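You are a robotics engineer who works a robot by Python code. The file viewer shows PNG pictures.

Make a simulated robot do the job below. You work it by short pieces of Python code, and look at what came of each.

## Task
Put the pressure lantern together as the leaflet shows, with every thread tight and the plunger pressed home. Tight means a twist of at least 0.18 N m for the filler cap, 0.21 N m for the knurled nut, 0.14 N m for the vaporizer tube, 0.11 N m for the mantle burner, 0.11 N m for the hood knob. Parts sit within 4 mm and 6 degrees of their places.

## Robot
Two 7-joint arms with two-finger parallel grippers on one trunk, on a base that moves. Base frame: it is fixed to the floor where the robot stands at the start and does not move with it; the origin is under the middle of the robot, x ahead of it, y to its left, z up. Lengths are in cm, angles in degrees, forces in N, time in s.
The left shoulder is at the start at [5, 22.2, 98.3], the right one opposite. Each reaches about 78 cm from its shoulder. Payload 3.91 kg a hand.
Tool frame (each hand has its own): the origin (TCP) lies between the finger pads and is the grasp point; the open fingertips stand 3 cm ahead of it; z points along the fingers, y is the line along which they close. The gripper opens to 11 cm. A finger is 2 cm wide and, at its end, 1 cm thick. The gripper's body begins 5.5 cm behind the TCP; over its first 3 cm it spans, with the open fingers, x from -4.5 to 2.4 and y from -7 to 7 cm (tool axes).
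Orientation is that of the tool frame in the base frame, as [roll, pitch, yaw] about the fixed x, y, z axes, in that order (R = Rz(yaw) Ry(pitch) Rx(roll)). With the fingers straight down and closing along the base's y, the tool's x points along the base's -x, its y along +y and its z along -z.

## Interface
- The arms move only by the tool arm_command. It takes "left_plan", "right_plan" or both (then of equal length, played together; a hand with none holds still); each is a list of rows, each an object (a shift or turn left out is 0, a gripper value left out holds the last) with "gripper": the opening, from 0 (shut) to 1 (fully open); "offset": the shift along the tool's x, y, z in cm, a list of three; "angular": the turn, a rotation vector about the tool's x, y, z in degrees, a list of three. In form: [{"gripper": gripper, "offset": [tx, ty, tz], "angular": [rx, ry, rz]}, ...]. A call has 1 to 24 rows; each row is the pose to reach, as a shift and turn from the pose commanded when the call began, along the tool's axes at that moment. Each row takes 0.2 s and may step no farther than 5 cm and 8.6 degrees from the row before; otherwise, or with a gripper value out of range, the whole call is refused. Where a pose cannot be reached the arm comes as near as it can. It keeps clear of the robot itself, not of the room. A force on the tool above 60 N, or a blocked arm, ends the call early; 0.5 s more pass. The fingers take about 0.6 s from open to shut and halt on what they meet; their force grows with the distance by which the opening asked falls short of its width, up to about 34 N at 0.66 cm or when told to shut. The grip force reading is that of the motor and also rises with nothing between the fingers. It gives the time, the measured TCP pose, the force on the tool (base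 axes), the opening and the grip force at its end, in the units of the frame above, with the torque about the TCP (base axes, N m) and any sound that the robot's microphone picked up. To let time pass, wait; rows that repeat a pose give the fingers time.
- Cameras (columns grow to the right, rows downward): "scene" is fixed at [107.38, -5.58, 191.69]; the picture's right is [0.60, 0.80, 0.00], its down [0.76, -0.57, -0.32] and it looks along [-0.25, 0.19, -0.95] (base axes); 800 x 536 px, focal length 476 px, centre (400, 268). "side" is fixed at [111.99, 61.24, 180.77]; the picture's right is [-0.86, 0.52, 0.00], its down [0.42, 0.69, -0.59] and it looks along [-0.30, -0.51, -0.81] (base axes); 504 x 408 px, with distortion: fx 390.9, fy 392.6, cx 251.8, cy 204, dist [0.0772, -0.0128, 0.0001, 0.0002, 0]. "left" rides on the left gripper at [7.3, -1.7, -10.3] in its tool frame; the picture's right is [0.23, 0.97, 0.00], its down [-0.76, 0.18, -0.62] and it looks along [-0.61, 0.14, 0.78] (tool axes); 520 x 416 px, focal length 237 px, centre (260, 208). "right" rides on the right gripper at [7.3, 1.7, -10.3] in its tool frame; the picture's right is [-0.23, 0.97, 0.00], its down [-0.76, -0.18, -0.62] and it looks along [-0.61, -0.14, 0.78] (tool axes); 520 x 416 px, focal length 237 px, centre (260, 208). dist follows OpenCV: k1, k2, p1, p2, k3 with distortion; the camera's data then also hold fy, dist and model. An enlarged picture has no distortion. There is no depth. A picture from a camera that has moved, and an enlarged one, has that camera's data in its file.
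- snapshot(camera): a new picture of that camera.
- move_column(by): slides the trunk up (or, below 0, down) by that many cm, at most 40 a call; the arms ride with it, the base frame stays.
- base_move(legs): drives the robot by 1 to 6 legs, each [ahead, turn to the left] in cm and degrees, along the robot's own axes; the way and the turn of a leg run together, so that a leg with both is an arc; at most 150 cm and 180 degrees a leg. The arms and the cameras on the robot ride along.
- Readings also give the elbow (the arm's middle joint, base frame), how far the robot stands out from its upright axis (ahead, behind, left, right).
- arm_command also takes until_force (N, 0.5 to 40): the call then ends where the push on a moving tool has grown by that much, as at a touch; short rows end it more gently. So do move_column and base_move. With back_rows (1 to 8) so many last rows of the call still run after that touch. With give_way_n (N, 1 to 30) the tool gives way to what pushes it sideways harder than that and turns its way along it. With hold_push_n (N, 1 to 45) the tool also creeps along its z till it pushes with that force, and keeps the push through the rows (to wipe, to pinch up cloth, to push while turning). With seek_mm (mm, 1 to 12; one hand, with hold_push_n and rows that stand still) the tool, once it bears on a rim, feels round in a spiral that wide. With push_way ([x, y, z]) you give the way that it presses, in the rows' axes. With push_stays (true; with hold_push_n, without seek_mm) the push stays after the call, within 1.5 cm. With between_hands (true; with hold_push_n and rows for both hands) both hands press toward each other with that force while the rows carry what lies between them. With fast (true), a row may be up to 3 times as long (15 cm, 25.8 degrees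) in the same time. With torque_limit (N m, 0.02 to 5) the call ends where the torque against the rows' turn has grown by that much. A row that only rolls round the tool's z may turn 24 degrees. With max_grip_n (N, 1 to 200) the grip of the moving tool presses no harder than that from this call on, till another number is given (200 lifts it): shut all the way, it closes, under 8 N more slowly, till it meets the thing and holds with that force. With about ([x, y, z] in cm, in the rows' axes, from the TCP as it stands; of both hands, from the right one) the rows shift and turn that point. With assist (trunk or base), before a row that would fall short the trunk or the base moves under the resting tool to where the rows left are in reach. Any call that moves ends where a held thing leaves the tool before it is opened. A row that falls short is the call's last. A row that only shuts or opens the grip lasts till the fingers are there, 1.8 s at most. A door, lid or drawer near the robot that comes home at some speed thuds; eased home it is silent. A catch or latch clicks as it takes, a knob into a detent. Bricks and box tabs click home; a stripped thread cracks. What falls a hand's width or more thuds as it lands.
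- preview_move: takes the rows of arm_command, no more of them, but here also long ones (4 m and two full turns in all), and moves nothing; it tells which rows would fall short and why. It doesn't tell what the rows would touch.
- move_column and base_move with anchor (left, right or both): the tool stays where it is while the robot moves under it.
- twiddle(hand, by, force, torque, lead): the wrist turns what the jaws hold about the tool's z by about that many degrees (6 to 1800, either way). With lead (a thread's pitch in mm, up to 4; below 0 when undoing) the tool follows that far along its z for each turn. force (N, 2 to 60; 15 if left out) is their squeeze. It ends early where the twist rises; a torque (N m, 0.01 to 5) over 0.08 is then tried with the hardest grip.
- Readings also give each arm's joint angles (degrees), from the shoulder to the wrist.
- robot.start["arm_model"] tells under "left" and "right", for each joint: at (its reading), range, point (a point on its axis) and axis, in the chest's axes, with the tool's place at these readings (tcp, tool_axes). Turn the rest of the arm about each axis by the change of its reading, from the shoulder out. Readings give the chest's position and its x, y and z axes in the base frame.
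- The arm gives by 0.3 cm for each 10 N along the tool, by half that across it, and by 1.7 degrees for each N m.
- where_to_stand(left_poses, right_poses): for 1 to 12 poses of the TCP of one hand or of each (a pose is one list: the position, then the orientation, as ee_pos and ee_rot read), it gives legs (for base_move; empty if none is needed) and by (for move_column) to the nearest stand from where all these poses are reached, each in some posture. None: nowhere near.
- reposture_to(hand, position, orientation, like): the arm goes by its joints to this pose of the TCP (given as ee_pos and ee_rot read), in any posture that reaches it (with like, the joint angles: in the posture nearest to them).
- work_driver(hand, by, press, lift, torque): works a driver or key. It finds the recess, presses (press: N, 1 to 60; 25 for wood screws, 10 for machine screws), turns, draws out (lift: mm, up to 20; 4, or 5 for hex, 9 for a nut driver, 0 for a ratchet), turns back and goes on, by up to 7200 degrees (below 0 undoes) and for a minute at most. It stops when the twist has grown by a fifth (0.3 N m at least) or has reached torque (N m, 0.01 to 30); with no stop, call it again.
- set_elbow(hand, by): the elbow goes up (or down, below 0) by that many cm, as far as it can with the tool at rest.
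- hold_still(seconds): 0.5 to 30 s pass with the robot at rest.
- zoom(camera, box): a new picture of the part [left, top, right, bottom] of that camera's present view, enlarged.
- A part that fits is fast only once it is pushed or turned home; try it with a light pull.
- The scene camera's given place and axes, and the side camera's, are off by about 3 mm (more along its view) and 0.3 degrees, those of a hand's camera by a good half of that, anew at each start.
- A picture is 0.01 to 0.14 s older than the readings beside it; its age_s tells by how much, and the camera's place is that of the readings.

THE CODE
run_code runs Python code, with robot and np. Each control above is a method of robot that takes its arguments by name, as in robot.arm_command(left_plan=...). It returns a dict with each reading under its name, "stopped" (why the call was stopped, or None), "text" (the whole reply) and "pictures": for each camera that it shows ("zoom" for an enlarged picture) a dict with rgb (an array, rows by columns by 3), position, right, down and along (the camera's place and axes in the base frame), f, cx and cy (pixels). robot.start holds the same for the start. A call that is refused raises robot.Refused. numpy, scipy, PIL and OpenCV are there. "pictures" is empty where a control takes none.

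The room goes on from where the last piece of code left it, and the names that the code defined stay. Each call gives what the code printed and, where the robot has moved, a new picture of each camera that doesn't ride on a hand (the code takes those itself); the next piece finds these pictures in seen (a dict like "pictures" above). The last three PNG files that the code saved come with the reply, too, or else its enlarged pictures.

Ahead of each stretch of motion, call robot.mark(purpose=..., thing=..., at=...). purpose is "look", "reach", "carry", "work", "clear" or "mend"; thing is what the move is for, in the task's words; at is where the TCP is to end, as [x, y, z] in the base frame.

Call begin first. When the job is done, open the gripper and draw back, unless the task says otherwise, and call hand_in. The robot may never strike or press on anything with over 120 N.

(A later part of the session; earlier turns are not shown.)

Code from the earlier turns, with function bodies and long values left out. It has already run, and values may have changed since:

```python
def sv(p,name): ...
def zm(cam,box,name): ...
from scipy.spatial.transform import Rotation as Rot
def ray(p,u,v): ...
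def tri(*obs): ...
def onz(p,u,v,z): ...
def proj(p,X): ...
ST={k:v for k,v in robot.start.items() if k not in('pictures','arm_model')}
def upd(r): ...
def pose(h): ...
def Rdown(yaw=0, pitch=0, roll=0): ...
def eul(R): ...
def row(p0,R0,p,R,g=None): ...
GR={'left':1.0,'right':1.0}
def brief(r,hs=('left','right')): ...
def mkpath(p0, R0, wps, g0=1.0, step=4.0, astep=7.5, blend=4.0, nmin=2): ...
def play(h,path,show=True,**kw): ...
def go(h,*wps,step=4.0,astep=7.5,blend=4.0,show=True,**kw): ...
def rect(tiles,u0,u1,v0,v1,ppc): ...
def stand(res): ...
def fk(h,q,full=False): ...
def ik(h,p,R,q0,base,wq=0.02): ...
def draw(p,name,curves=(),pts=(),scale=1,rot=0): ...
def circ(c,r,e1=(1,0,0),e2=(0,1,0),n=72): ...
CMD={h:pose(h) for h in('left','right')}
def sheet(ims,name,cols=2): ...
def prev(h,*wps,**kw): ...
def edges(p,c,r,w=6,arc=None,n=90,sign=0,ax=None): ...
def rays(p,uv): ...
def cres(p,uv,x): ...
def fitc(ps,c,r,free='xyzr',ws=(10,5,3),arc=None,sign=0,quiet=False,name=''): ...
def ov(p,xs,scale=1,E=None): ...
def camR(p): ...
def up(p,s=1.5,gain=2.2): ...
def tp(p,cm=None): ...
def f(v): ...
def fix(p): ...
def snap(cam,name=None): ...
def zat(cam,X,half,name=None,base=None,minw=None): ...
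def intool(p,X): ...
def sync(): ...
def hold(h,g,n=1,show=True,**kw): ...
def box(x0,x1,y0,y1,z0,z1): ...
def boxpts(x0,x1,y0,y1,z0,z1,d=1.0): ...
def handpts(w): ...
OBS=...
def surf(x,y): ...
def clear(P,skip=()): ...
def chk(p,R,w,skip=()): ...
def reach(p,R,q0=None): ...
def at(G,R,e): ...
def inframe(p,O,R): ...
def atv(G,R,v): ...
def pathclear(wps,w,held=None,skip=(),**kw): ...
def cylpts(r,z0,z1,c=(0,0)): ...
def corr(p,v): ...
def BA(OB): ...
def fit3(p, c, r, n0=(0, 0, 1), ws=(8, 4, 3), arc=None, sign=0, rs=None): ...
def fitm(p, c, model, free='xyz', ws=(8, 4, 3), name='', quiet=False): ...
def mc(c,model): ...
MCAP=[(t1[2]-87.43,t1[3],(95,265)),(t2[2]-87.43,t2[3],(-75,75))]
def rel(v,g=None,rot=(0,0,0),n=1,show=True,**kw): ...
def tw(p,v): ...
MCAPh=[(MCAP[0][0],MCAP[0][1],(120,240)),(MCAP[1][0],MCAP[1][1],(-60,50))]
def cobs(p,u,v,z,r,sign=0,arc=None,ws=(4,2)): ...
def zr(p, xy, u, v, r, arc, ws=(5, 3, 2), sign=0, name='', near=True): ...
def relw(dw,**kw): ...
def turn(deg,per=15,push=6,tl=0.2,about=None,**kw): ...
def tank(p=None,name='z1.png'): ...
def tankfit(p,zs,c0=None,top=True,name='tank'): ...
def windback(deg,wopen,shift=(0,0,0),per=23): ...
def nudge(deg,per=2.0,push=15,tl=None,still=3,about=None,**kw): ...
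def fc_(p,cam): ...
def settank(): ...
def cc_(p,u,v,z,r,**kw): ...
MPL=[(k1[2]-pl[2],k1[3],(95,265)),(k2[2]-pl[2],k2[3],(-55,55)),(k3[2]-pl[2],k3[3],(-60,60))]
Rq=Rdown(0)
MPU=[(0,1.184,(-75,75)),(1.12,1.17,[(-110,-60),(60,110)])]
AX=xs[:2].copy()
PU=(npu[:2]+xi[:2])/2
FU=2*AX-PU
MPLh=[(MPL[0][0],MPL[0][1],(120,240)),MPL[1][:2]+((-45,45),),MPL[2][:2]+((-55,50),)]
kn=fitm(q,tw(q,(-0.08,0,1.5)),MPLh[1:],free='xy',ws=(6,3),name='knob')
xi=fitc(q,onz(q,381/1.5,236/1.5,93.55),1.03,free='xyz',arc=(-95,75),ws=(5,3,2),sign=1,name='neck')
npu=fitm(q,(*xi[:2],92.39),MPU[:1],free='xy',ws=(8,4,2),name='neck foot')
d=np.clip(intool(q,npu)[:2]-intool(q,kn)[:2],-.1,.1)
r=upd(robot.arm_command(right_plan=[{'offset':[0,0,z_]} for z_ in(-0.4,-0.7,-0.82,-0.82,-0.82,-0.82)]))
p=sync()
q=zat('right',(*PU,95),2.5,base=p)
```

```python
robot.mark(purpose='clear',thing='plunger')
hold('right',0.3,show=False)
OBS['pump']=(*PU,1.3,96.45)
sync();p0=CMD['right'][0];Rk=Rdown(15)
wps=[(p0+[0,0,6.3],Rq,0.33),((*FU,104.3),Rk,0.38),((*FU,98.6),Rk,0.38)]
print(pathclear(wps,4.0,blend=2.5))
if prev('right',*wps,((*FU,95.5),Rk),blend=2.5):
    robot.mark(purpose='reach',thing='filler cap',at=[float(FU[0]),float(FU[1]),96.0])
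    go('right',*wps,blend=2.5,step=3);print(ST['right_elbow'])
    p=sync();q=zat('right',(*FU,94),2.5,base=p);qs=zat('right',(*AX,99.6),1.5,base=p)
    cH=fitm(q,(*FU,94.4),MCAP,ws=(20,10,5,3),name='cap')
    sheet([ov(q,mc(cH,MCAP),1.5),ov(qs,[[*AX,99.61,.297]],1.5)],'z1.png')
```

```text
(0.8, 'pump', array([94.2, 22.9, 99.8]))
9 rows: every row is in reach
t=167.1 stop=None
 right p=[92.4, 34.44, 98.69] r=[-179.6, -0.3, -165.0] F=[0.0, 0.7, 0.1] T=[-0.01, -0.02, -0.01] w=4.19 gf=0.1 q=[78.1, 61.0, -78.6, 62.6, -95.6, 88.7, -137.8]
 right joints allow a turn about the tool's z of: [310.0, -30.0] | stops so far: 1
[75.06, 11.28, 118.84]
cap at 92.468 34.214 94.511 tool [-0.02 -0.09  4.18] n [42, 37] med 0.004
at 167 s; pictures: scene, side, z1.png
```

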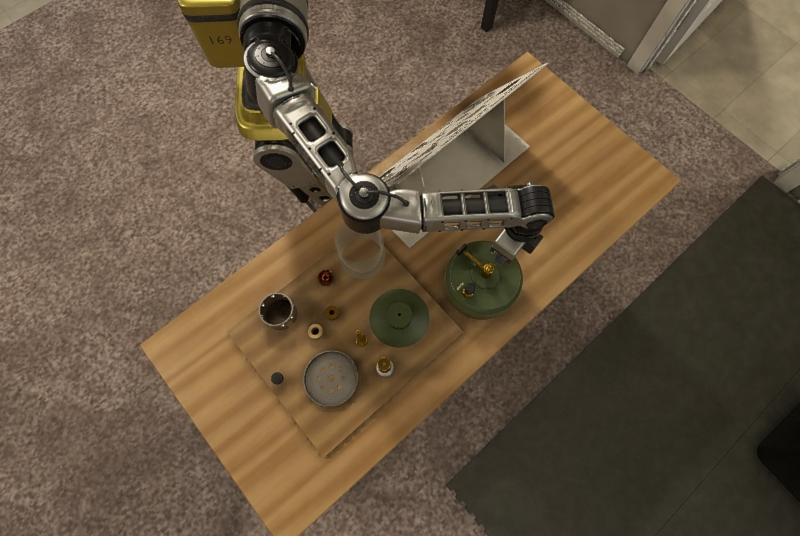

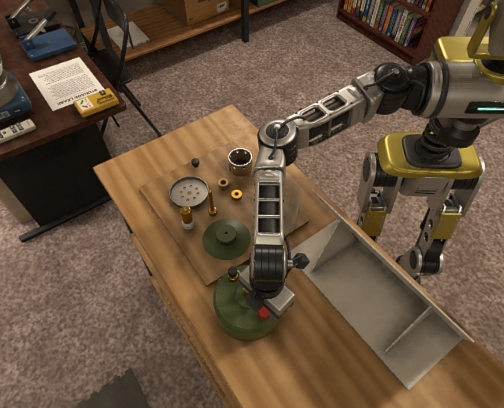

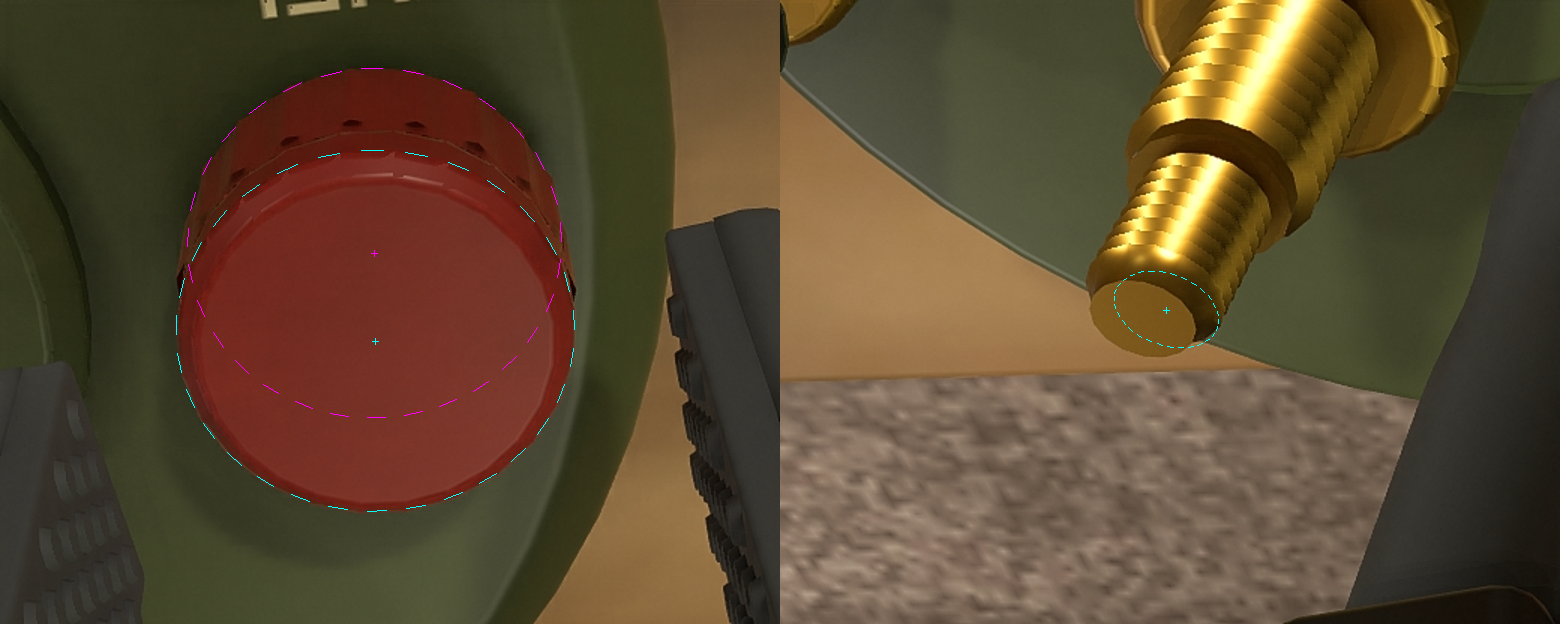

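```python
def fkpose():
    t,R=fk('right',ST['right_joint angles']);C=np.array(ST['chest axes']).T
    return np.array(ST['chest position'])+C@t,Rot.from_matrix(C@R)
def three(p):
    for nm,(a,b) in(('ee',pose('right')),('cam',(p['tcp'],p['Rt'])),('fk',fkpose())): print(nm,a,'z axis (deg)',np.degrees(b.apply([0,0,1])[:2]),'yaw',round(eul(b)[2],2))
three(p)
def bestR(p): return Rot.concatenate([pose('right')[1],p['Rt'],fkpose()[1]]).mean()
def level(p):
    R=bestR(p);zb=R.inv().apply([0,0,-1]);return np.degrees(np.cross([0,0,1],zb))
print(level(p))
```

```text
ee [92.4  34.44 98.69] z axis (deg) [-0.19 -0.46] yaw -165.0
cam [92.43 34.33 98.69] z axis (deg) [-0.16 -0.44] yaw -164.98
fk [92.38 34.36 98.53] z axis (deg) [-0.21 -0.45] yaw -165.04
[-0.39 -0.3   0.  ]
at 167 s; pictures: none, as the robot has not moved
```

```python
r=go('right',((*cH[:2],cH[2]+1.72),Rk,0.36),step=1.6,until_force=4)
p=sync();q=zat('right',(*FU,94),2.5,base=p);three(p)
cH=fitm(q,tw(q,(0,0,1.72)),MCAP,ws=(12,6,3),name='cap');t_=intool(q,cH)
sheet([ov(q,mc(cH,MCAP),1.5)],'z1.png',1)
```

```text
t=168.6 stop=None
 right p=[92.47, 34.36, 96.21] r=[179.9, 0.3, -164.7] F=[-0.9, -0.2, -0.2] T=[-0.02, -0.03, 0.02] w=4.05 gf=0.2 q=[75.1, 61.0, -78.9, 62.4, -95.6, 84.7, -138.2]
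 right joints allow a turn about the tool's z of: [310.0, -30.0] | stops so far: 1
ee [92.47 34.36 96.21] z axis (deg) [0.26 0.18] yaw -164.7
cam [92.42 34.34 96.13] z axis (deg) [0.28 0.19] yaw -164.71
fk [92.42 34.25 96.05] z axis (deg) [0.26 0.09] yaw -164.8
cap at 92.416 34.296 94.462 tool [ 0.03 -0.04  1.67] n [42, 37] med 0.006
at 169 s; pictures: scene, side, z1.png
```

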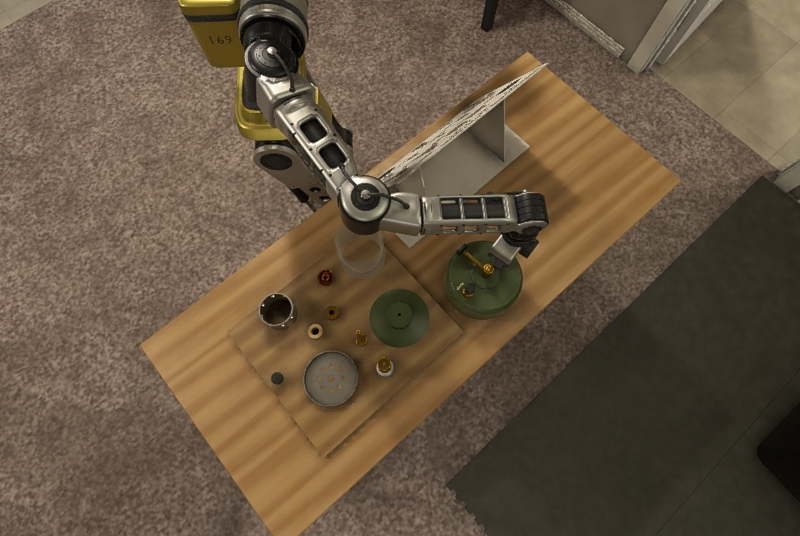

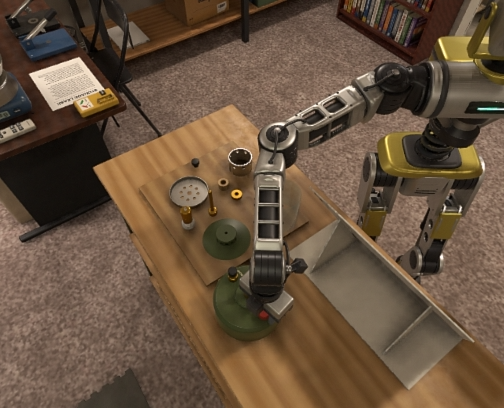

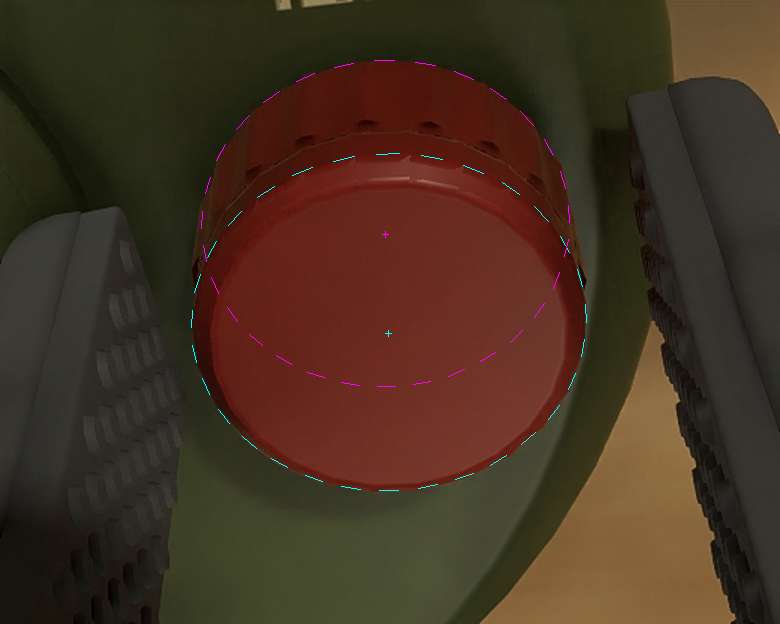

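```python
robot.mark(purpose='work',thing='filler cap',at=[float(FU[0]),float(FU[1]),96.0])
hold('right',0.0,max_grip_n=15)
r=turn(290,per=13,push=6,tl=0.13);print(ST['right_elbow'])
def capz():
    p=sync();q=zat('right',(*FU,94),2.5,base=p);cH=fitm(q,tw(q,(0,0,1.65)),MCAPh,ws=(10,5,3),name='cap');return p,q,cH
p,q,cH=capz();sheet([p,ov(q,mc(cH,MCAP))],'z1.png')
```

```text
t=169.8 stop=None
 right p=[92.48, 34.33, 96.19] r=[179.9, 0.4, -164.8] F=[1.3, -2.3, 0.0] T=[0.04, 0.02, 0.0] w=3.02 gf=13.0 q=[75.1, 61.1, -78.9, 62.7, -95.7, 84.6, -138.0]
 right joints allow a turn about the tool's z of: [310.0, -30.0] | stops so far: 1
t=174.9 stop=None
 right p=[92.34, 34.38, 95.97] r=[-179.9, 0.0, -94.8] F=[0.6, -1.4, 4.6] T=[-0.06, 0.0, 0.05] w=3.02 gf=13.1 q=[68.1, 59.7, -67.0, 62.1, -101.5, 88.3, 151.2]
 right joints allow a turn about the tool's z of: [20.0, -320.0] | stops so far: 1
[74.83, 11.66, 116.01]
cap at 92.420 34.350 94.390 tool [-0.   -0.01  1.64] n [30, 27] med 0.003
at 175 s; pictures: scene, side, z1.png
```

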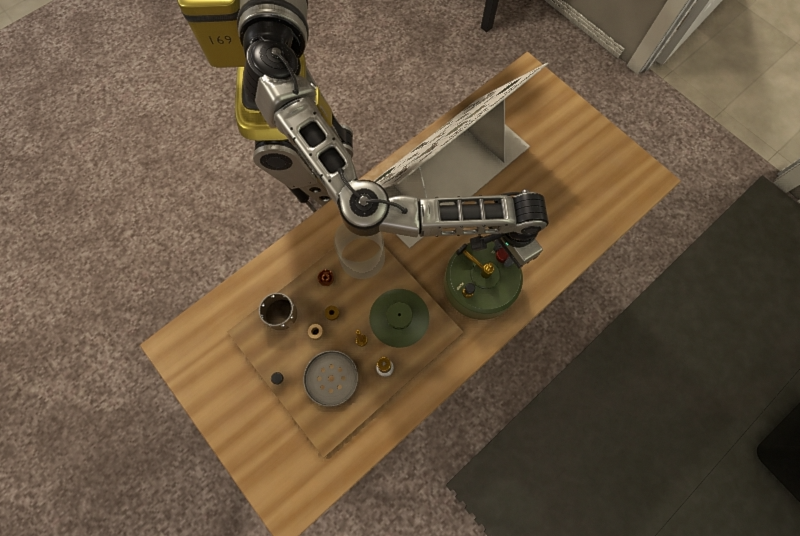

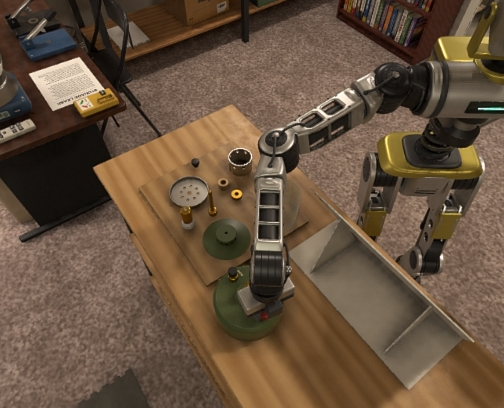

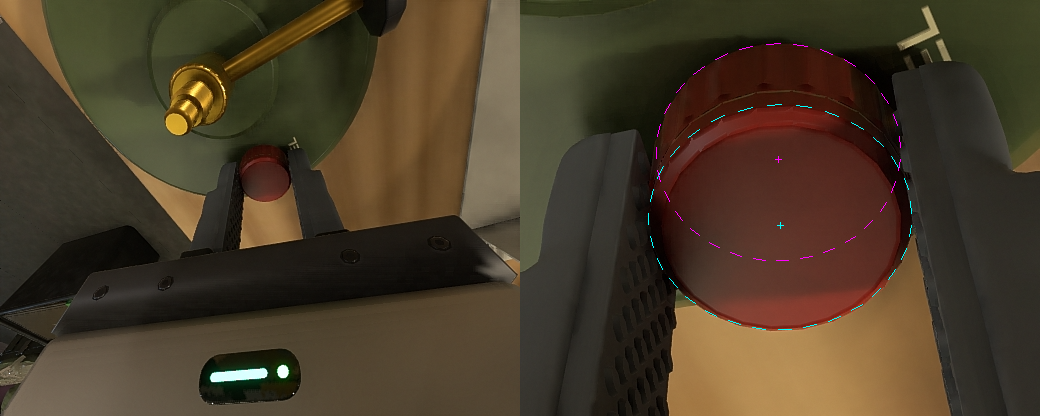

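```python
qs=zat('right',(*AX,99.6),1.5,base=p)
xs=fitc(qs,onz(p,177,124,99.65),0.297,free='xyz',ws=(12,6,2),name='stem top');print(intool(qs,xs),'cap top',99.61-(xs[2]-cH[2]))
windback(280,3.9,shift=(0,0,-0.25))
r=upd(robot.set_elbow(hand='right',by=7));print(ST['right_elbow'],ST['right_joint angles'])
p=sync();q=zat('right',(*FU,94),2.5,base=p);cH=fitm(q,tw(q,(0,0,1.65)),MCAP,ws=(12,6,3),name='cap');t_=intool(q,cH)
sheet([ov(q,mc(cH,MCAP))],'z1.png')
```

```text
stem top x 93.272 y 28.579 z 99.719 r 0.297 n [90] med 0.001
[ 5.68 -1.36 -3.68] cap top 94.28094194179307
Traceback (most recent call last):
  File "code94", line 3, in <module>
    windback(280,3.9,shift=(0,0,-0.25))
    ~~~~~~~~^^^^^^^^^^^^^^^^^^^^^^^^^^^
  File "code72", line 4, in windback
    r=upd(robot.arm_command(right_plan=rows));GR['right']=g;brief(r,('right',));return r
          ~~~~~~~~~~~~~~~~~^^^^^^^^^^^^^^^^^
Refused: row 2 steps farther than a row can; nothing moved
at 175 s; pictures: scene, side, 380_zoom.png
```

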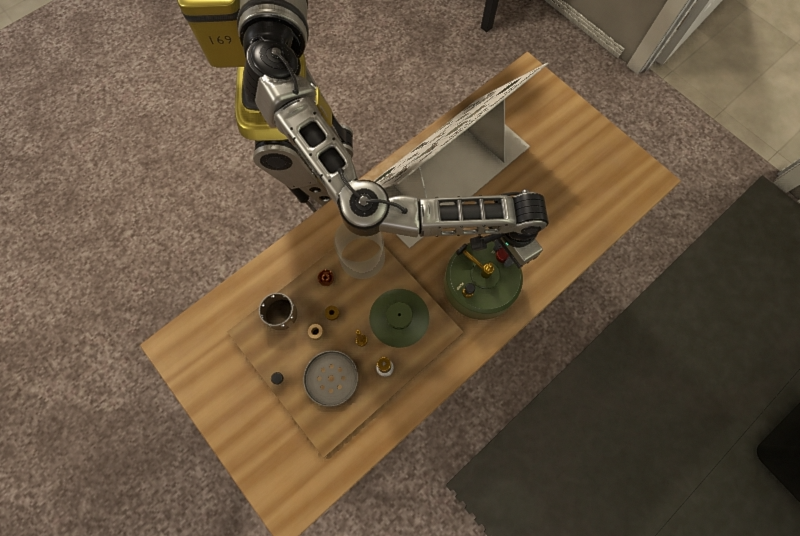

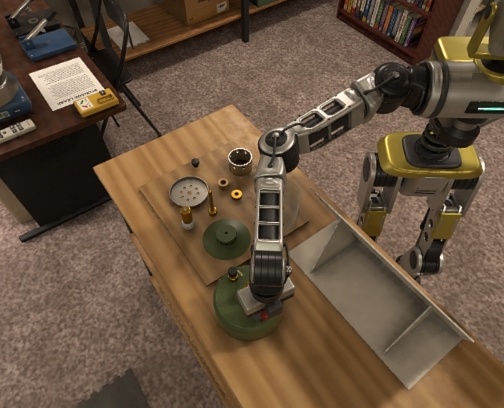

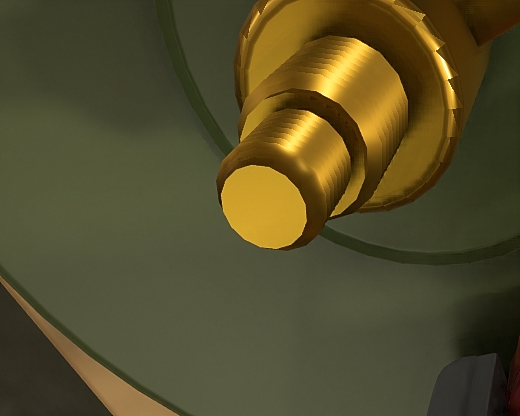

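```python
def windback(deg,wopen,shift=(0,0,0),per=23):
    n=int(np.ceil(deg/per));g=wopen/11;s_=[float(v) for v in shift]
    rows=[{'gripper':g,'offset':s_}]*2+[{'gripper':g,'angular':[0,0,-deg*(k+1)/n],'offset':s_} for k in range(n)]
    r=upd(robot.arm_command(right_plan=rows));GR['right']=g;brief(r,('right',));return r
windback(280,3.9,shift=(0,0,-0.25));print(ST['right_elbow'])
if ST['right_elbow'][2]<119:
    r=upd(robot.set_elbow(hand='right',by=123-ST['right_elbow'][2]));print(ST['right_elbow'],ST['right_joint angles'])
p=sync();q=zat('right',(*FU,94),2.5,base=p);cH=fitm(q,tw(q,(0,0,1.65)),MCAP,ws=(12,6,3),name='cap');t_=intool(q,cH)
sheet([ov(q,mc(cH,MCAP))],'z1.png')
```

```text
t=178.3 stop=None
 right p=[92.38, 34.42, 96.01] r=[180.0, 0.2, -174.9] F=[-0.2, 1.8, -0.1] T=[0.03, -0.08, -0.26] w=3.96 gf=1.0 q=[73.1, 60.7, -75.6, 62.3, -97.2, 85.6, -128.1]
 right joints allow a turn about the tool's z of: [300.0, -40.0] | stops so far: 1
[75.29, 11.08, 117.3]
[75.41, 11.99, 122.45] [95.8, 59.6, -114.7, 62.3, -78.0, 73.8, -128.4]
cap at 91.592 34.655 95.619 tool [0.75 0.32 0.31] n [12, 19] med 0.013
at 180 s; pictures: scene, side, z1.png
```

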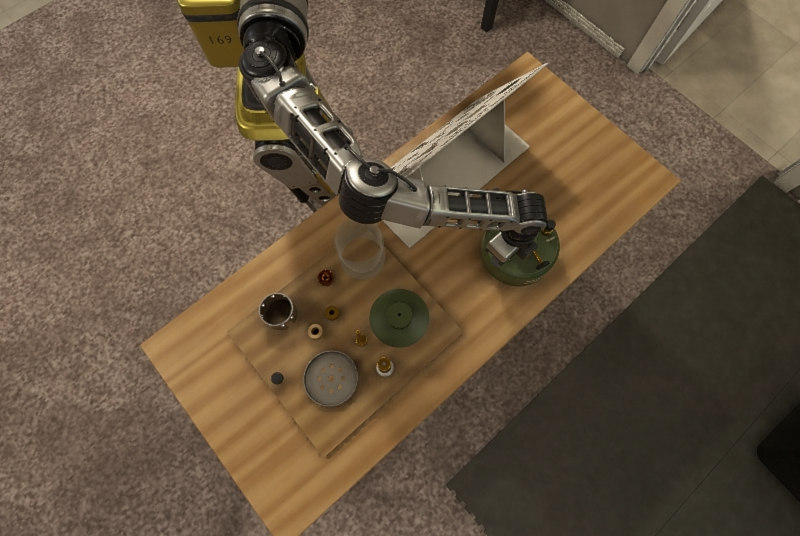

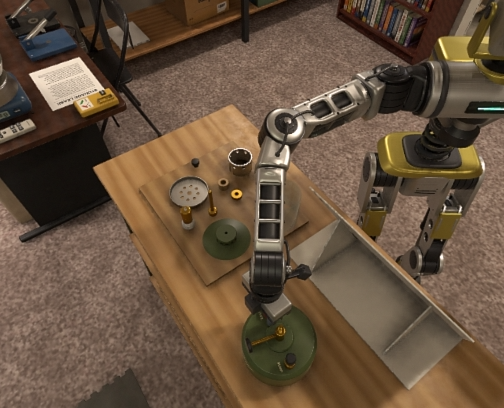

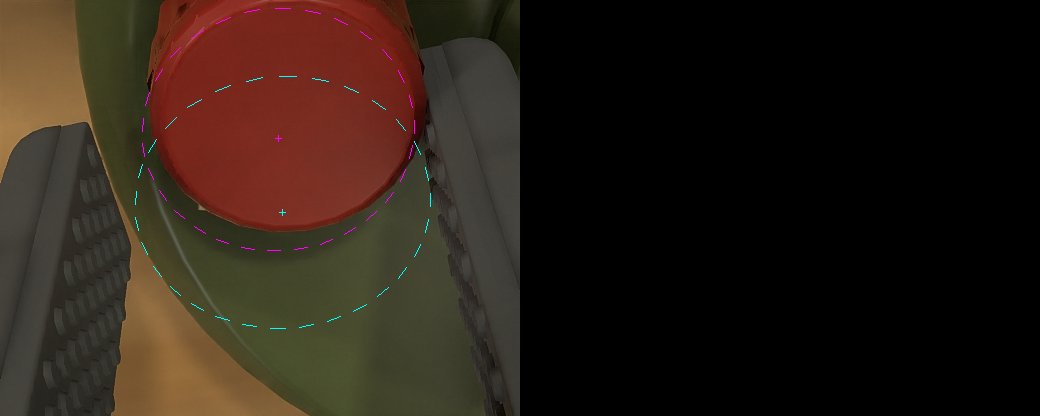

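```python
print(ST['right_wrist_force'],ST['right_ft_torque'])
T1s=zat('scene',(92,38,94),11);T1d=zat('side',(92,38,94),9);q2=zat('right',(92,38,96),4,base=p)
sheet([T1s,up(T1d,1.3,1.2),up(p,1.3,1.4),up(q2,1.3,1.6)],'z1.png')
```

```text
[1.1, -0.3, 3.0] [-0.01, 0.01, -0.22]
at 180 s; pictures: z1.png
```

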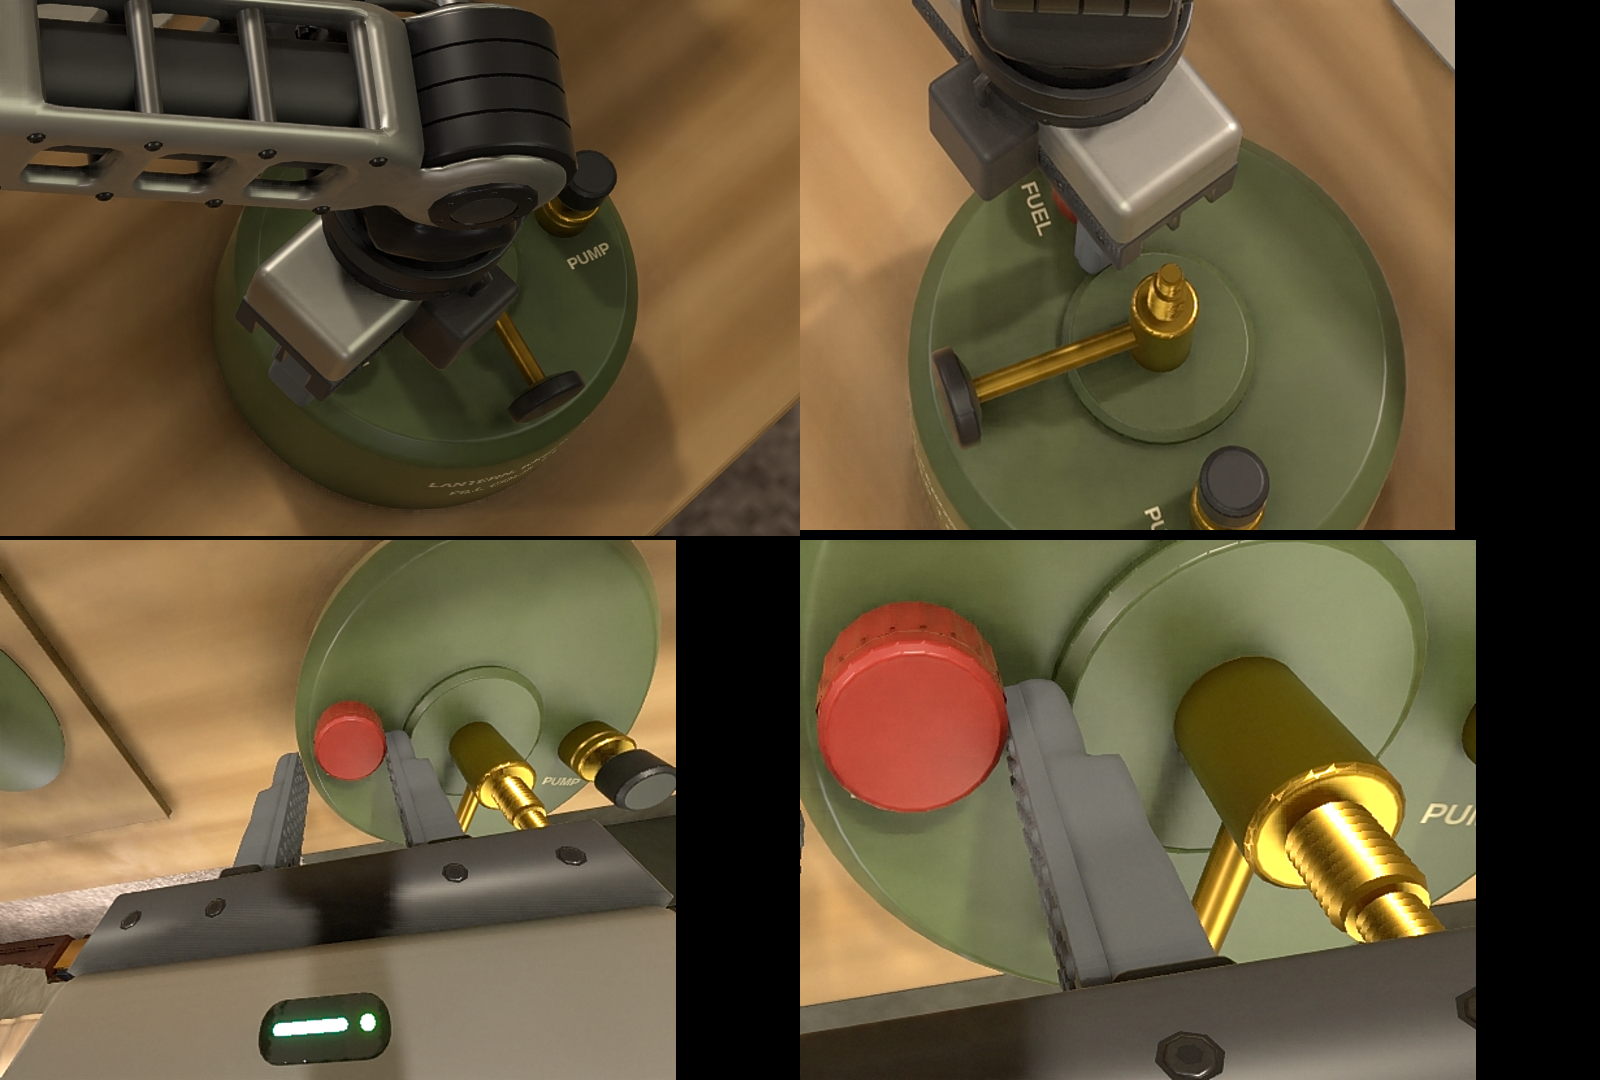

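```python
robot.mark(purpose='mend',thing='filler cap',at=[91.7,34.6,96.4])
r=upd(robot.arm_command(right_plan=[{'angular':[0,0,3]},{'angular':[0,0,4],'offset':[0.1,0.1,-0.25]},{'angular':[0,0,4],'offset':[0.4,0.2,-0.55]}]));brief(r,('right',))
p=sync();q=zat('right',tw(p,(0.4,0.1,2.2)),2.5,base=p);print(p['tcp'])
sheet([p,q],'z1.png')
```

```text
t=180.5 stop=None
 right p=[91.94, 34.55, 96.33] r=[179.9, 0.3, -178.7] F=[-1.4, 0.2, 0.4] T=[-0.01, 0.01, -0.02] w=3.94 gf=0.1 q=[96.4, 60.1, -114.5, 64.0, -78.7, 74.3, -123.4]
 right joints allow a turn about the tool's z of: [300.0, -50.0] | stops so far: 1
[91.98 34.47 96.44]
at 181 s; pictures: scene, side, z1.png
```

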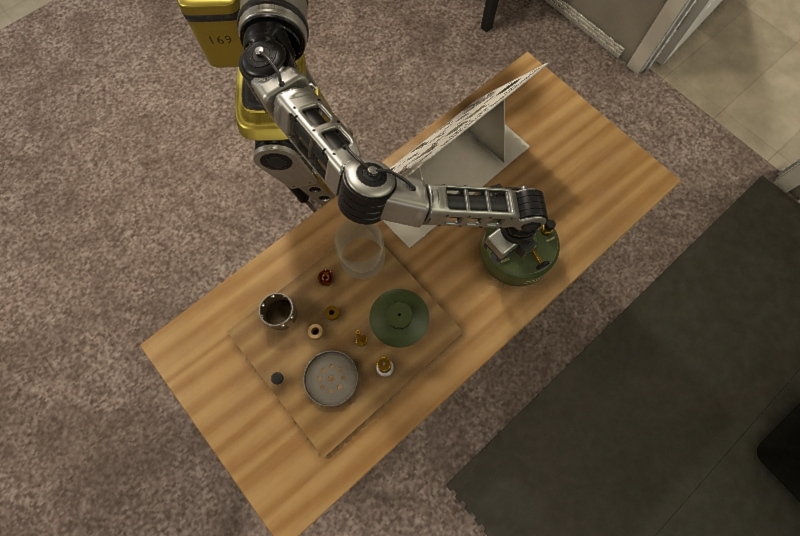

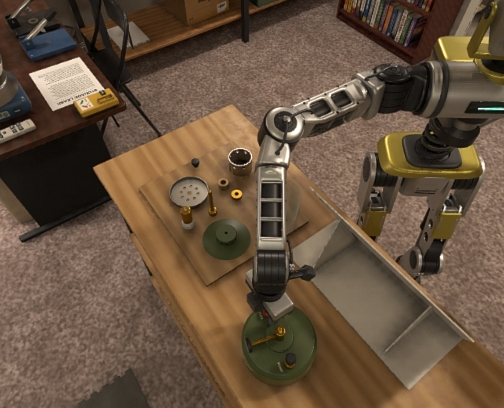

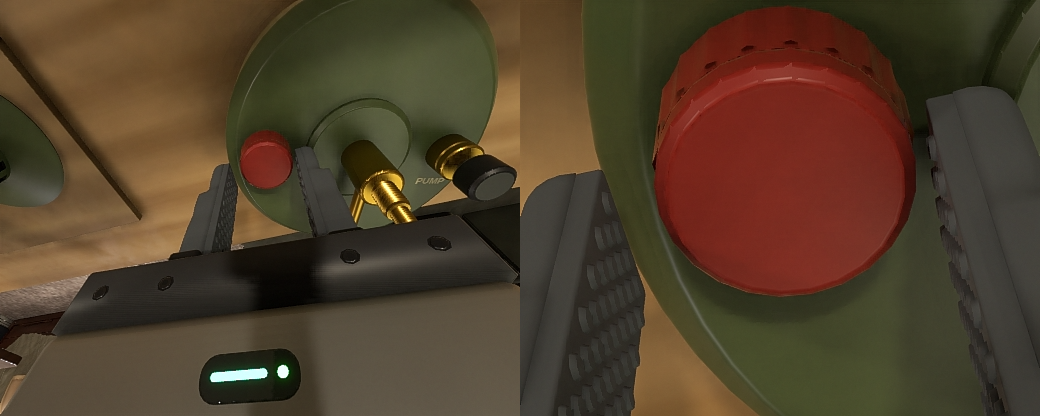

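```python
cH=fitm(q,onz(q,266,190,94.3),MCAP,ws=(12,6,3),name='cap');t_=intool(q,cH)
qb=zat('right',tw(p,(1,6,3.4)),4,base=p)
xb=fitc(qb,onz(p,361,140,93.0),3.008,free='xyz',arc=(-150,100),ws=(14,8,4,2),name='boss');print(intool(qb,xb),np.linalg.norm(xb[:2]-cH[:2]))
sheet([ov(q,mc(cH,MCAP)),ov(qb,[xb])],'z2.png')
assert abs(t_[0])<0.9 and abs(t_[1])<0.5 and 1.7<t_[2]<2.5
rel([t_[0],t_[1],t_[2]-2.05],n=2,g=0.34)
p=sync();q=zat('right',tw(p,(0,0,2.2)),2.5,base=p);cH=fitm(q,tw(q,(0,0,2.05)),MCAP,ws=(12,6,3),name='cap');t_=intool(q,cH)
sheet([ov(q,mc(cH,MCAP))],'z1.png')
```

```text
cap at 91.300 34.691 94.392 tool [0.68 0.23 2.04] n [42, 37] med 0.005
boss x 92.095 y 40.917 z 91.973 r 3.008 n [26] med 0.012
[-0.23  6.44  4.47] 6.276067654263497
t=181.4 stop=None
 right p=[91.45, 34.84, 96.39] r=[179.9, 0.3, -178.8] F=[-0.4, -1.2, 0.5] T=[0.02, 0.01, -0.01] w=3.73 gf=0.0 q=[96.7, 60.4, -114.5, 65.7, -79.2, 74.2, -122.0]
 right joints allow a turn about the tool's z of: [300.0, -50.0] | stops so far: 1
cap at 91.242 34.799 94.384 tool [ 0.13 -0.03  2.03] n [42, 37] med 0.005
at 181 s; pictures: scene, side, z2.png, z1.png
```

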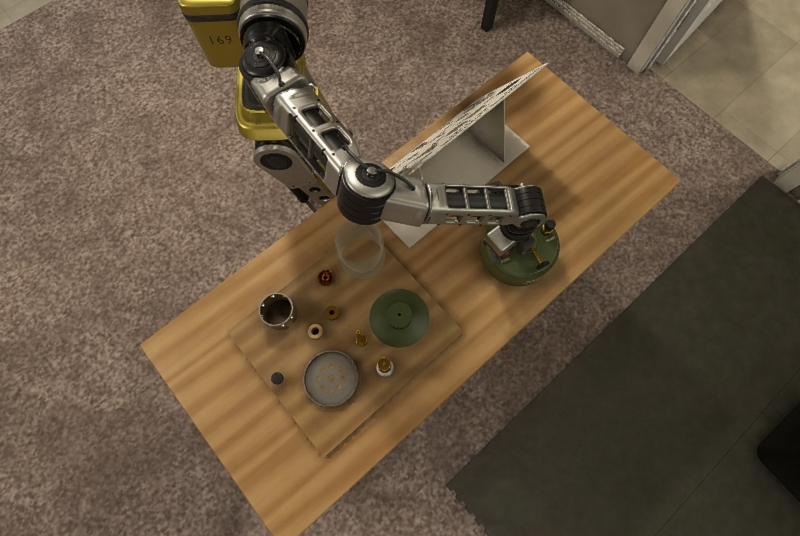

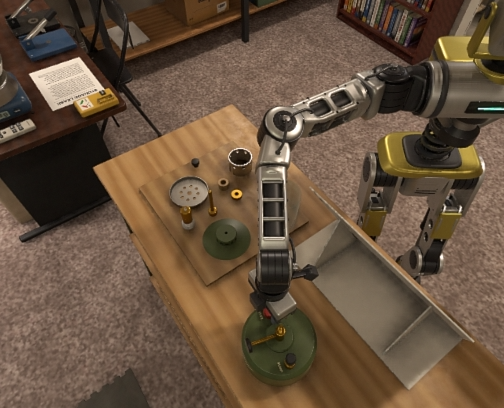

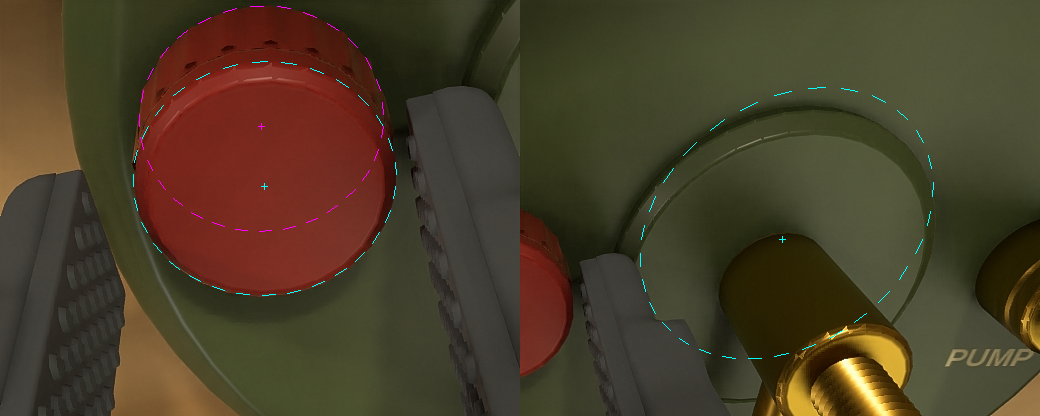

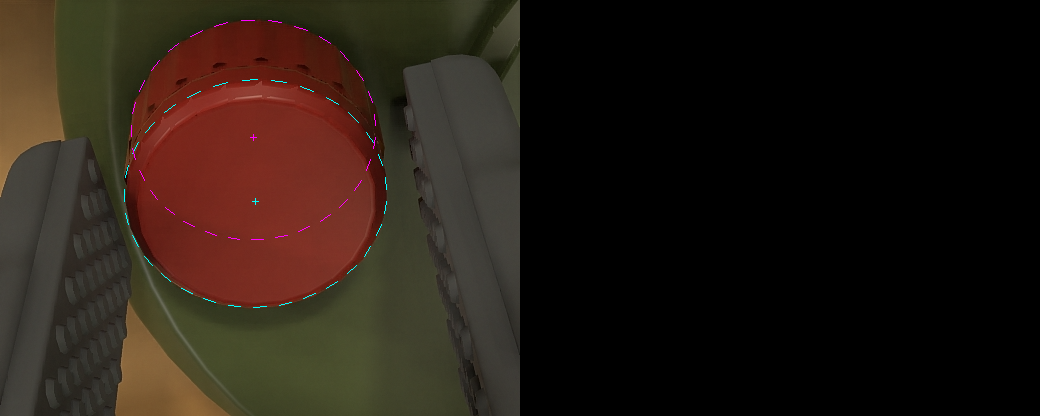

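```python
robot.mark(purpose='work',thing='filler cap',at=[91.3,34.8,96.3])
r=upd(robot.arm_command(right_plan=[{'offset':[0.12,-0.02,0],'gripper':0.32},{'offset':[0.12,-0.02,0],'gripper':0.0}],max_grip_n=16));GR['right']=0;brief(r,('right',))
r=turn(275,per=12,push=5,tl=0.13);print(ST['right_elbow'])
p=sync();q=zat('right',tw(p,(0,0,2.2)),2.5,base=p);cH=fitm(q,tw(q,(0,0,2.0)),MCAPh,ws=(12,6,3),name='cap');sheet([p,ov(q,mc(cH,MCAP))],'z1.png')
```

```text
t=182.6 stop=None
 right p=[91.14, 34.68, 96.4] r=[179.8, 0.3, -178.8] F=[-0.7, -0.6, 1.0] T=[-0.02, -0.02, -0.03] w=3.03 gf=13.6 q=[96.8, 60.8, -114.4, 66.5, -79.4, 74.1, -121.6]
 right joints allow a turn about the tool's z of: [290.0, -50.0] | stops so far: 1
t=187.2 stop=stopped in row 21 (right hand): the torque grew by the amount asked; the commanded pose is now the measured one
 right p=[91.07, 34.76, 96.26] r=[-179.6, 0.0, -49.1] F=[-0.5, 0.9, 0.6] T=[-0.01, -0.01, -0.01] w=3.03 gf=14.7 q=[95.3, 61.0, -112.3, 66.6, -80.5, 74.5, 108.9]
 right joints allow a turn about the tool's z of: [60.0, -280.0] | stops so far: 1 | stopped in row 21 (right hand): the torque grew by the amount asked; the commanded pose is now the measured one
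[75.2, 11.63, 122.47]
cap at 91.254 34.713 94.109 tool [ 0.06 -0.01  1.92] n [30, 27] med 0.004
at 187 s; pictures: scene, side, z1.png
```

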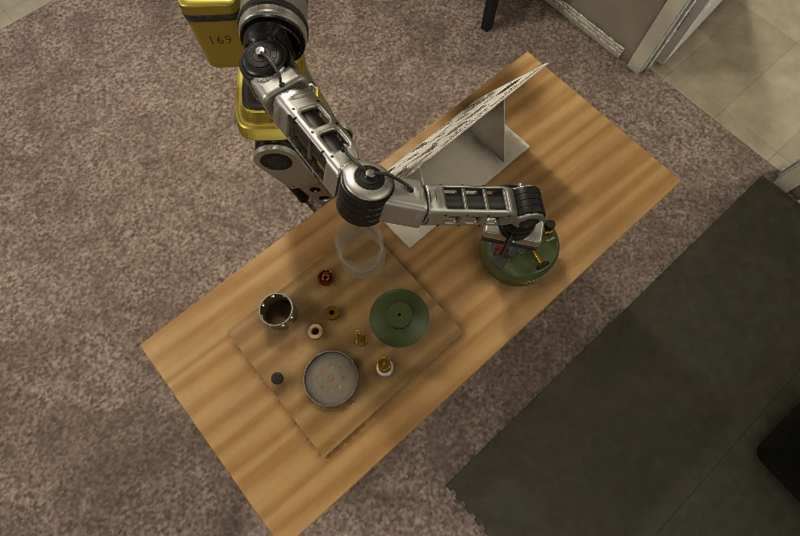

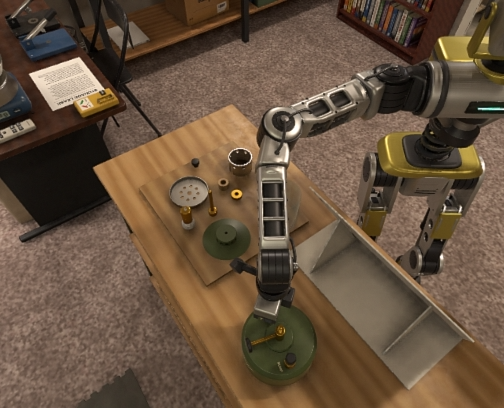

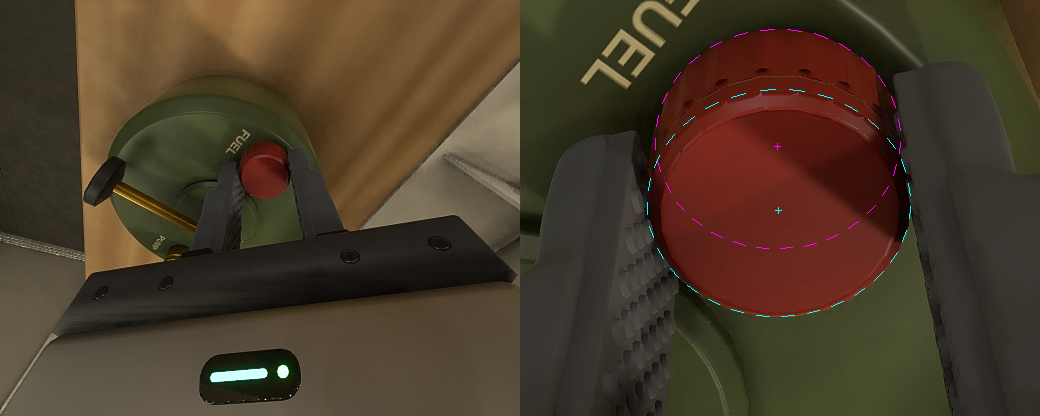

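```python
r=nudge(8,per=2,tl=0.33,push=12,max_grip_n=28)
```

```text
t=189.2 yaw -56.7 z 96.04 F [0.7, -1.8, 12.3] T [-0.08, 0.1, 0.08] w 2.95 25.9 []
at 189 s; pictures: scene, side
```

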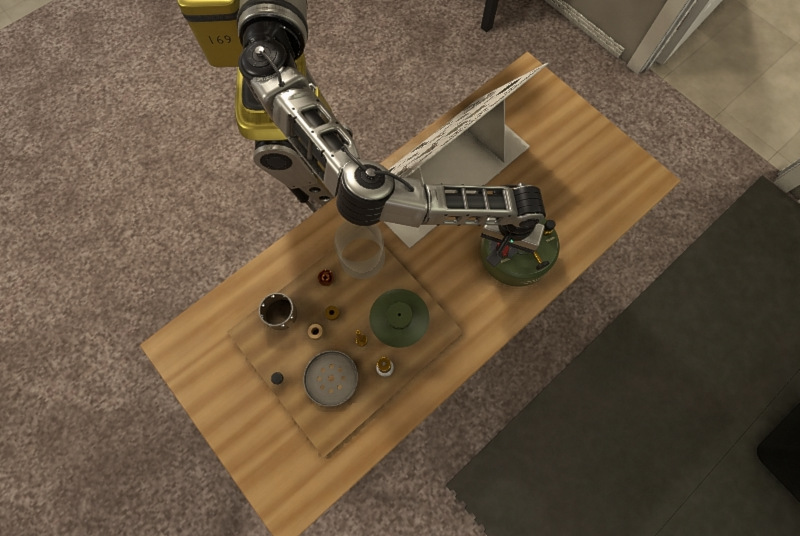

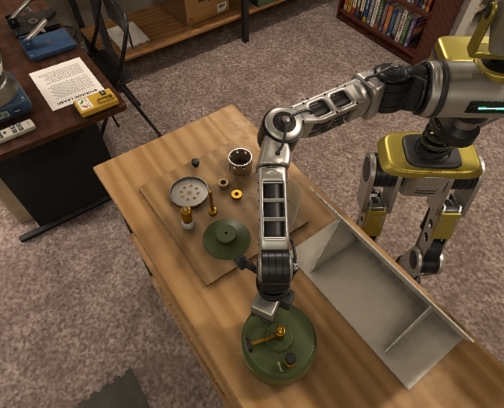

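```python
p=sync();qa=zat('right',tw(p,(0,0,2.2)),2.5,base=p);cH=fitm(qa,tw(qa,(0,0,1.9)),MCAPh,ws=(12,6,3),name='cap')
r=nudge(12,per=2.5,tl=0.25,push=12)
p=sync();qb=zat('right',tw(p,(0,0,2.2)),2.5,base=p);cH=fitm(qb,tw(qb,(0,0,1.9)),MCAPh,ws=(12,6,3),name='cap')
sheet([up(qa,1.5,1.6),up(qb,1.5,1.6)],'z1.png')
```

```text
cap at 91.108 34.734 94.212 tool [ 0.06 -0.    1.81] n [30, 27] med 0.003
t=191.0 yaw -63.5 z 96.01 F [-2.8, -1.0, 2.3] T [-0.09, 0.19, -0.07] w 2.95 26.5 ['stopped in row 4 (right hand): the torque grew by the amount asked; the commanded pose is now the measured one']
cap at 91.221 34.703 94.248 tool [ 0.07 -0.    1.78] n [30, 27] med 0.004
at 191 s; pictures: scene, side, z1.png
```

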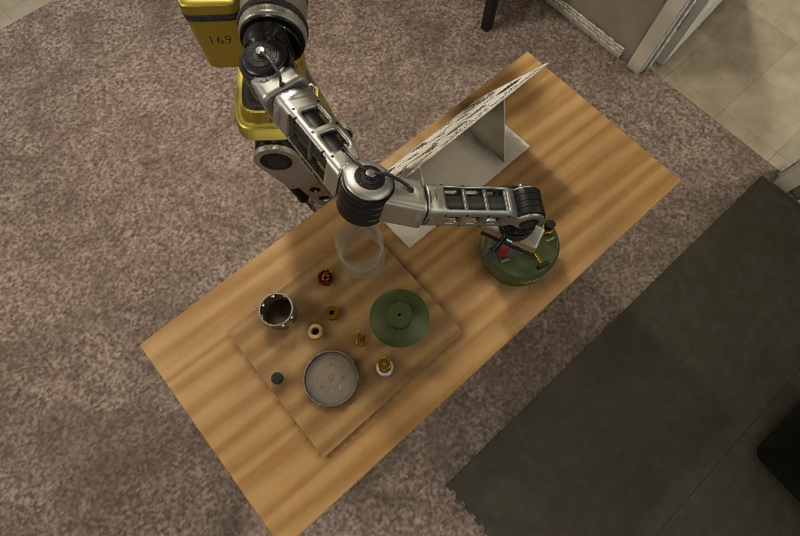

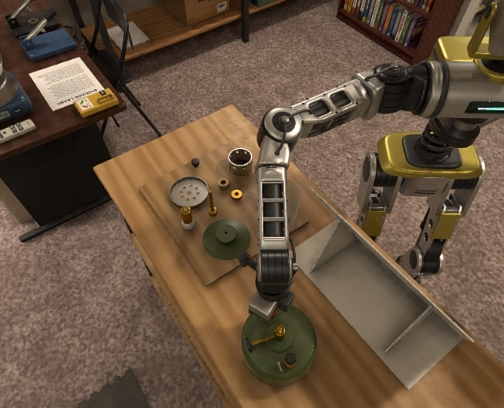

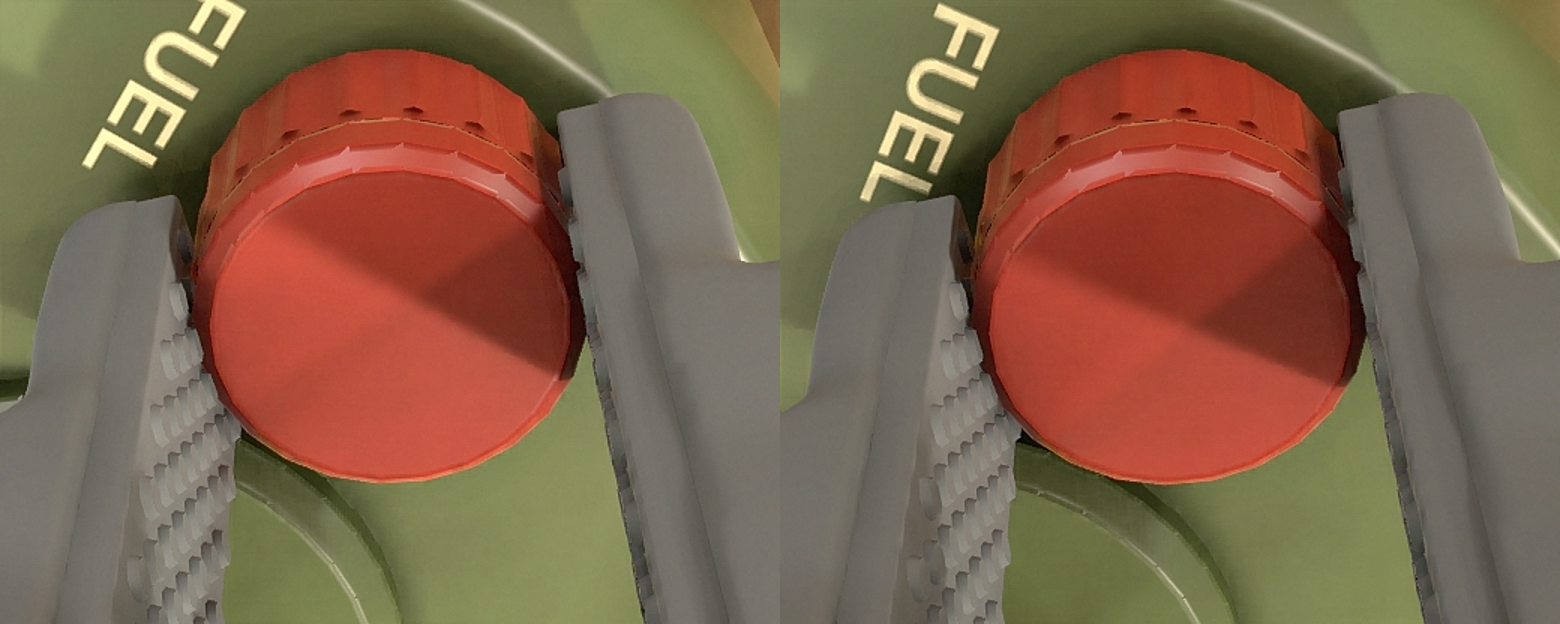

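```python
robot.mark(purpose='clear',thing='filler cap')
r=upd(robot.arm_command(right_plan=[{'gripper':0.33,'offset':[0,0,-0.25]}]*2));GR['right']=0.33
c1=fc_(T1d,'side');AXn=onz(c1,(1171-800)/1.3,275/1.3,99.61)[:2];print(AXn)
sync();p0,R0=CMD['right']
Rs=Rdown(-182)
wps=[(p0+[0,0,7.2],Rdown(-225),0.33),((*AXn,104),Rdown(-190),0.33),((*AXn,103.2),Rs,0.33)]
if prev('right',*wps,((*AXn,97.7),Rs),blend=2):
    robot.mark(purpose='mend',thing='tank (back to its place)',at=[float(AXn[0]),float(AXn[1]),97.7])
    go('right',(p0+[0,0,1.0],R0,0.33),*wps,blend=1.5,step=3);print(ST['right_elbow'])
    p=sync();qs=zat('right',(*AXn,98.5),3,base=p);sheet([p,qs],'z1.png')
```

```text
[92.43 40.45]
12 rows: every row is in reach
t=194.2 stop=None
 right p=[92.46, 40.31, 103.01] r=[-179.8, 0.2, -1.8] F=[0.4, -0.1, -0.2] T=[-0.04, 0.0, -0.01] w=3.68 gf=0.0 q=[97.3, 49.2, -105.0, 50.0, -80.0, 85.8, 57.7]
 right joints allow a turn about the tool's z of: [110.0, -230.0] | stops so far: 1
[74.76, 17.68, 123.93]
at 194 s; pictures: scene, side, z1.png
```

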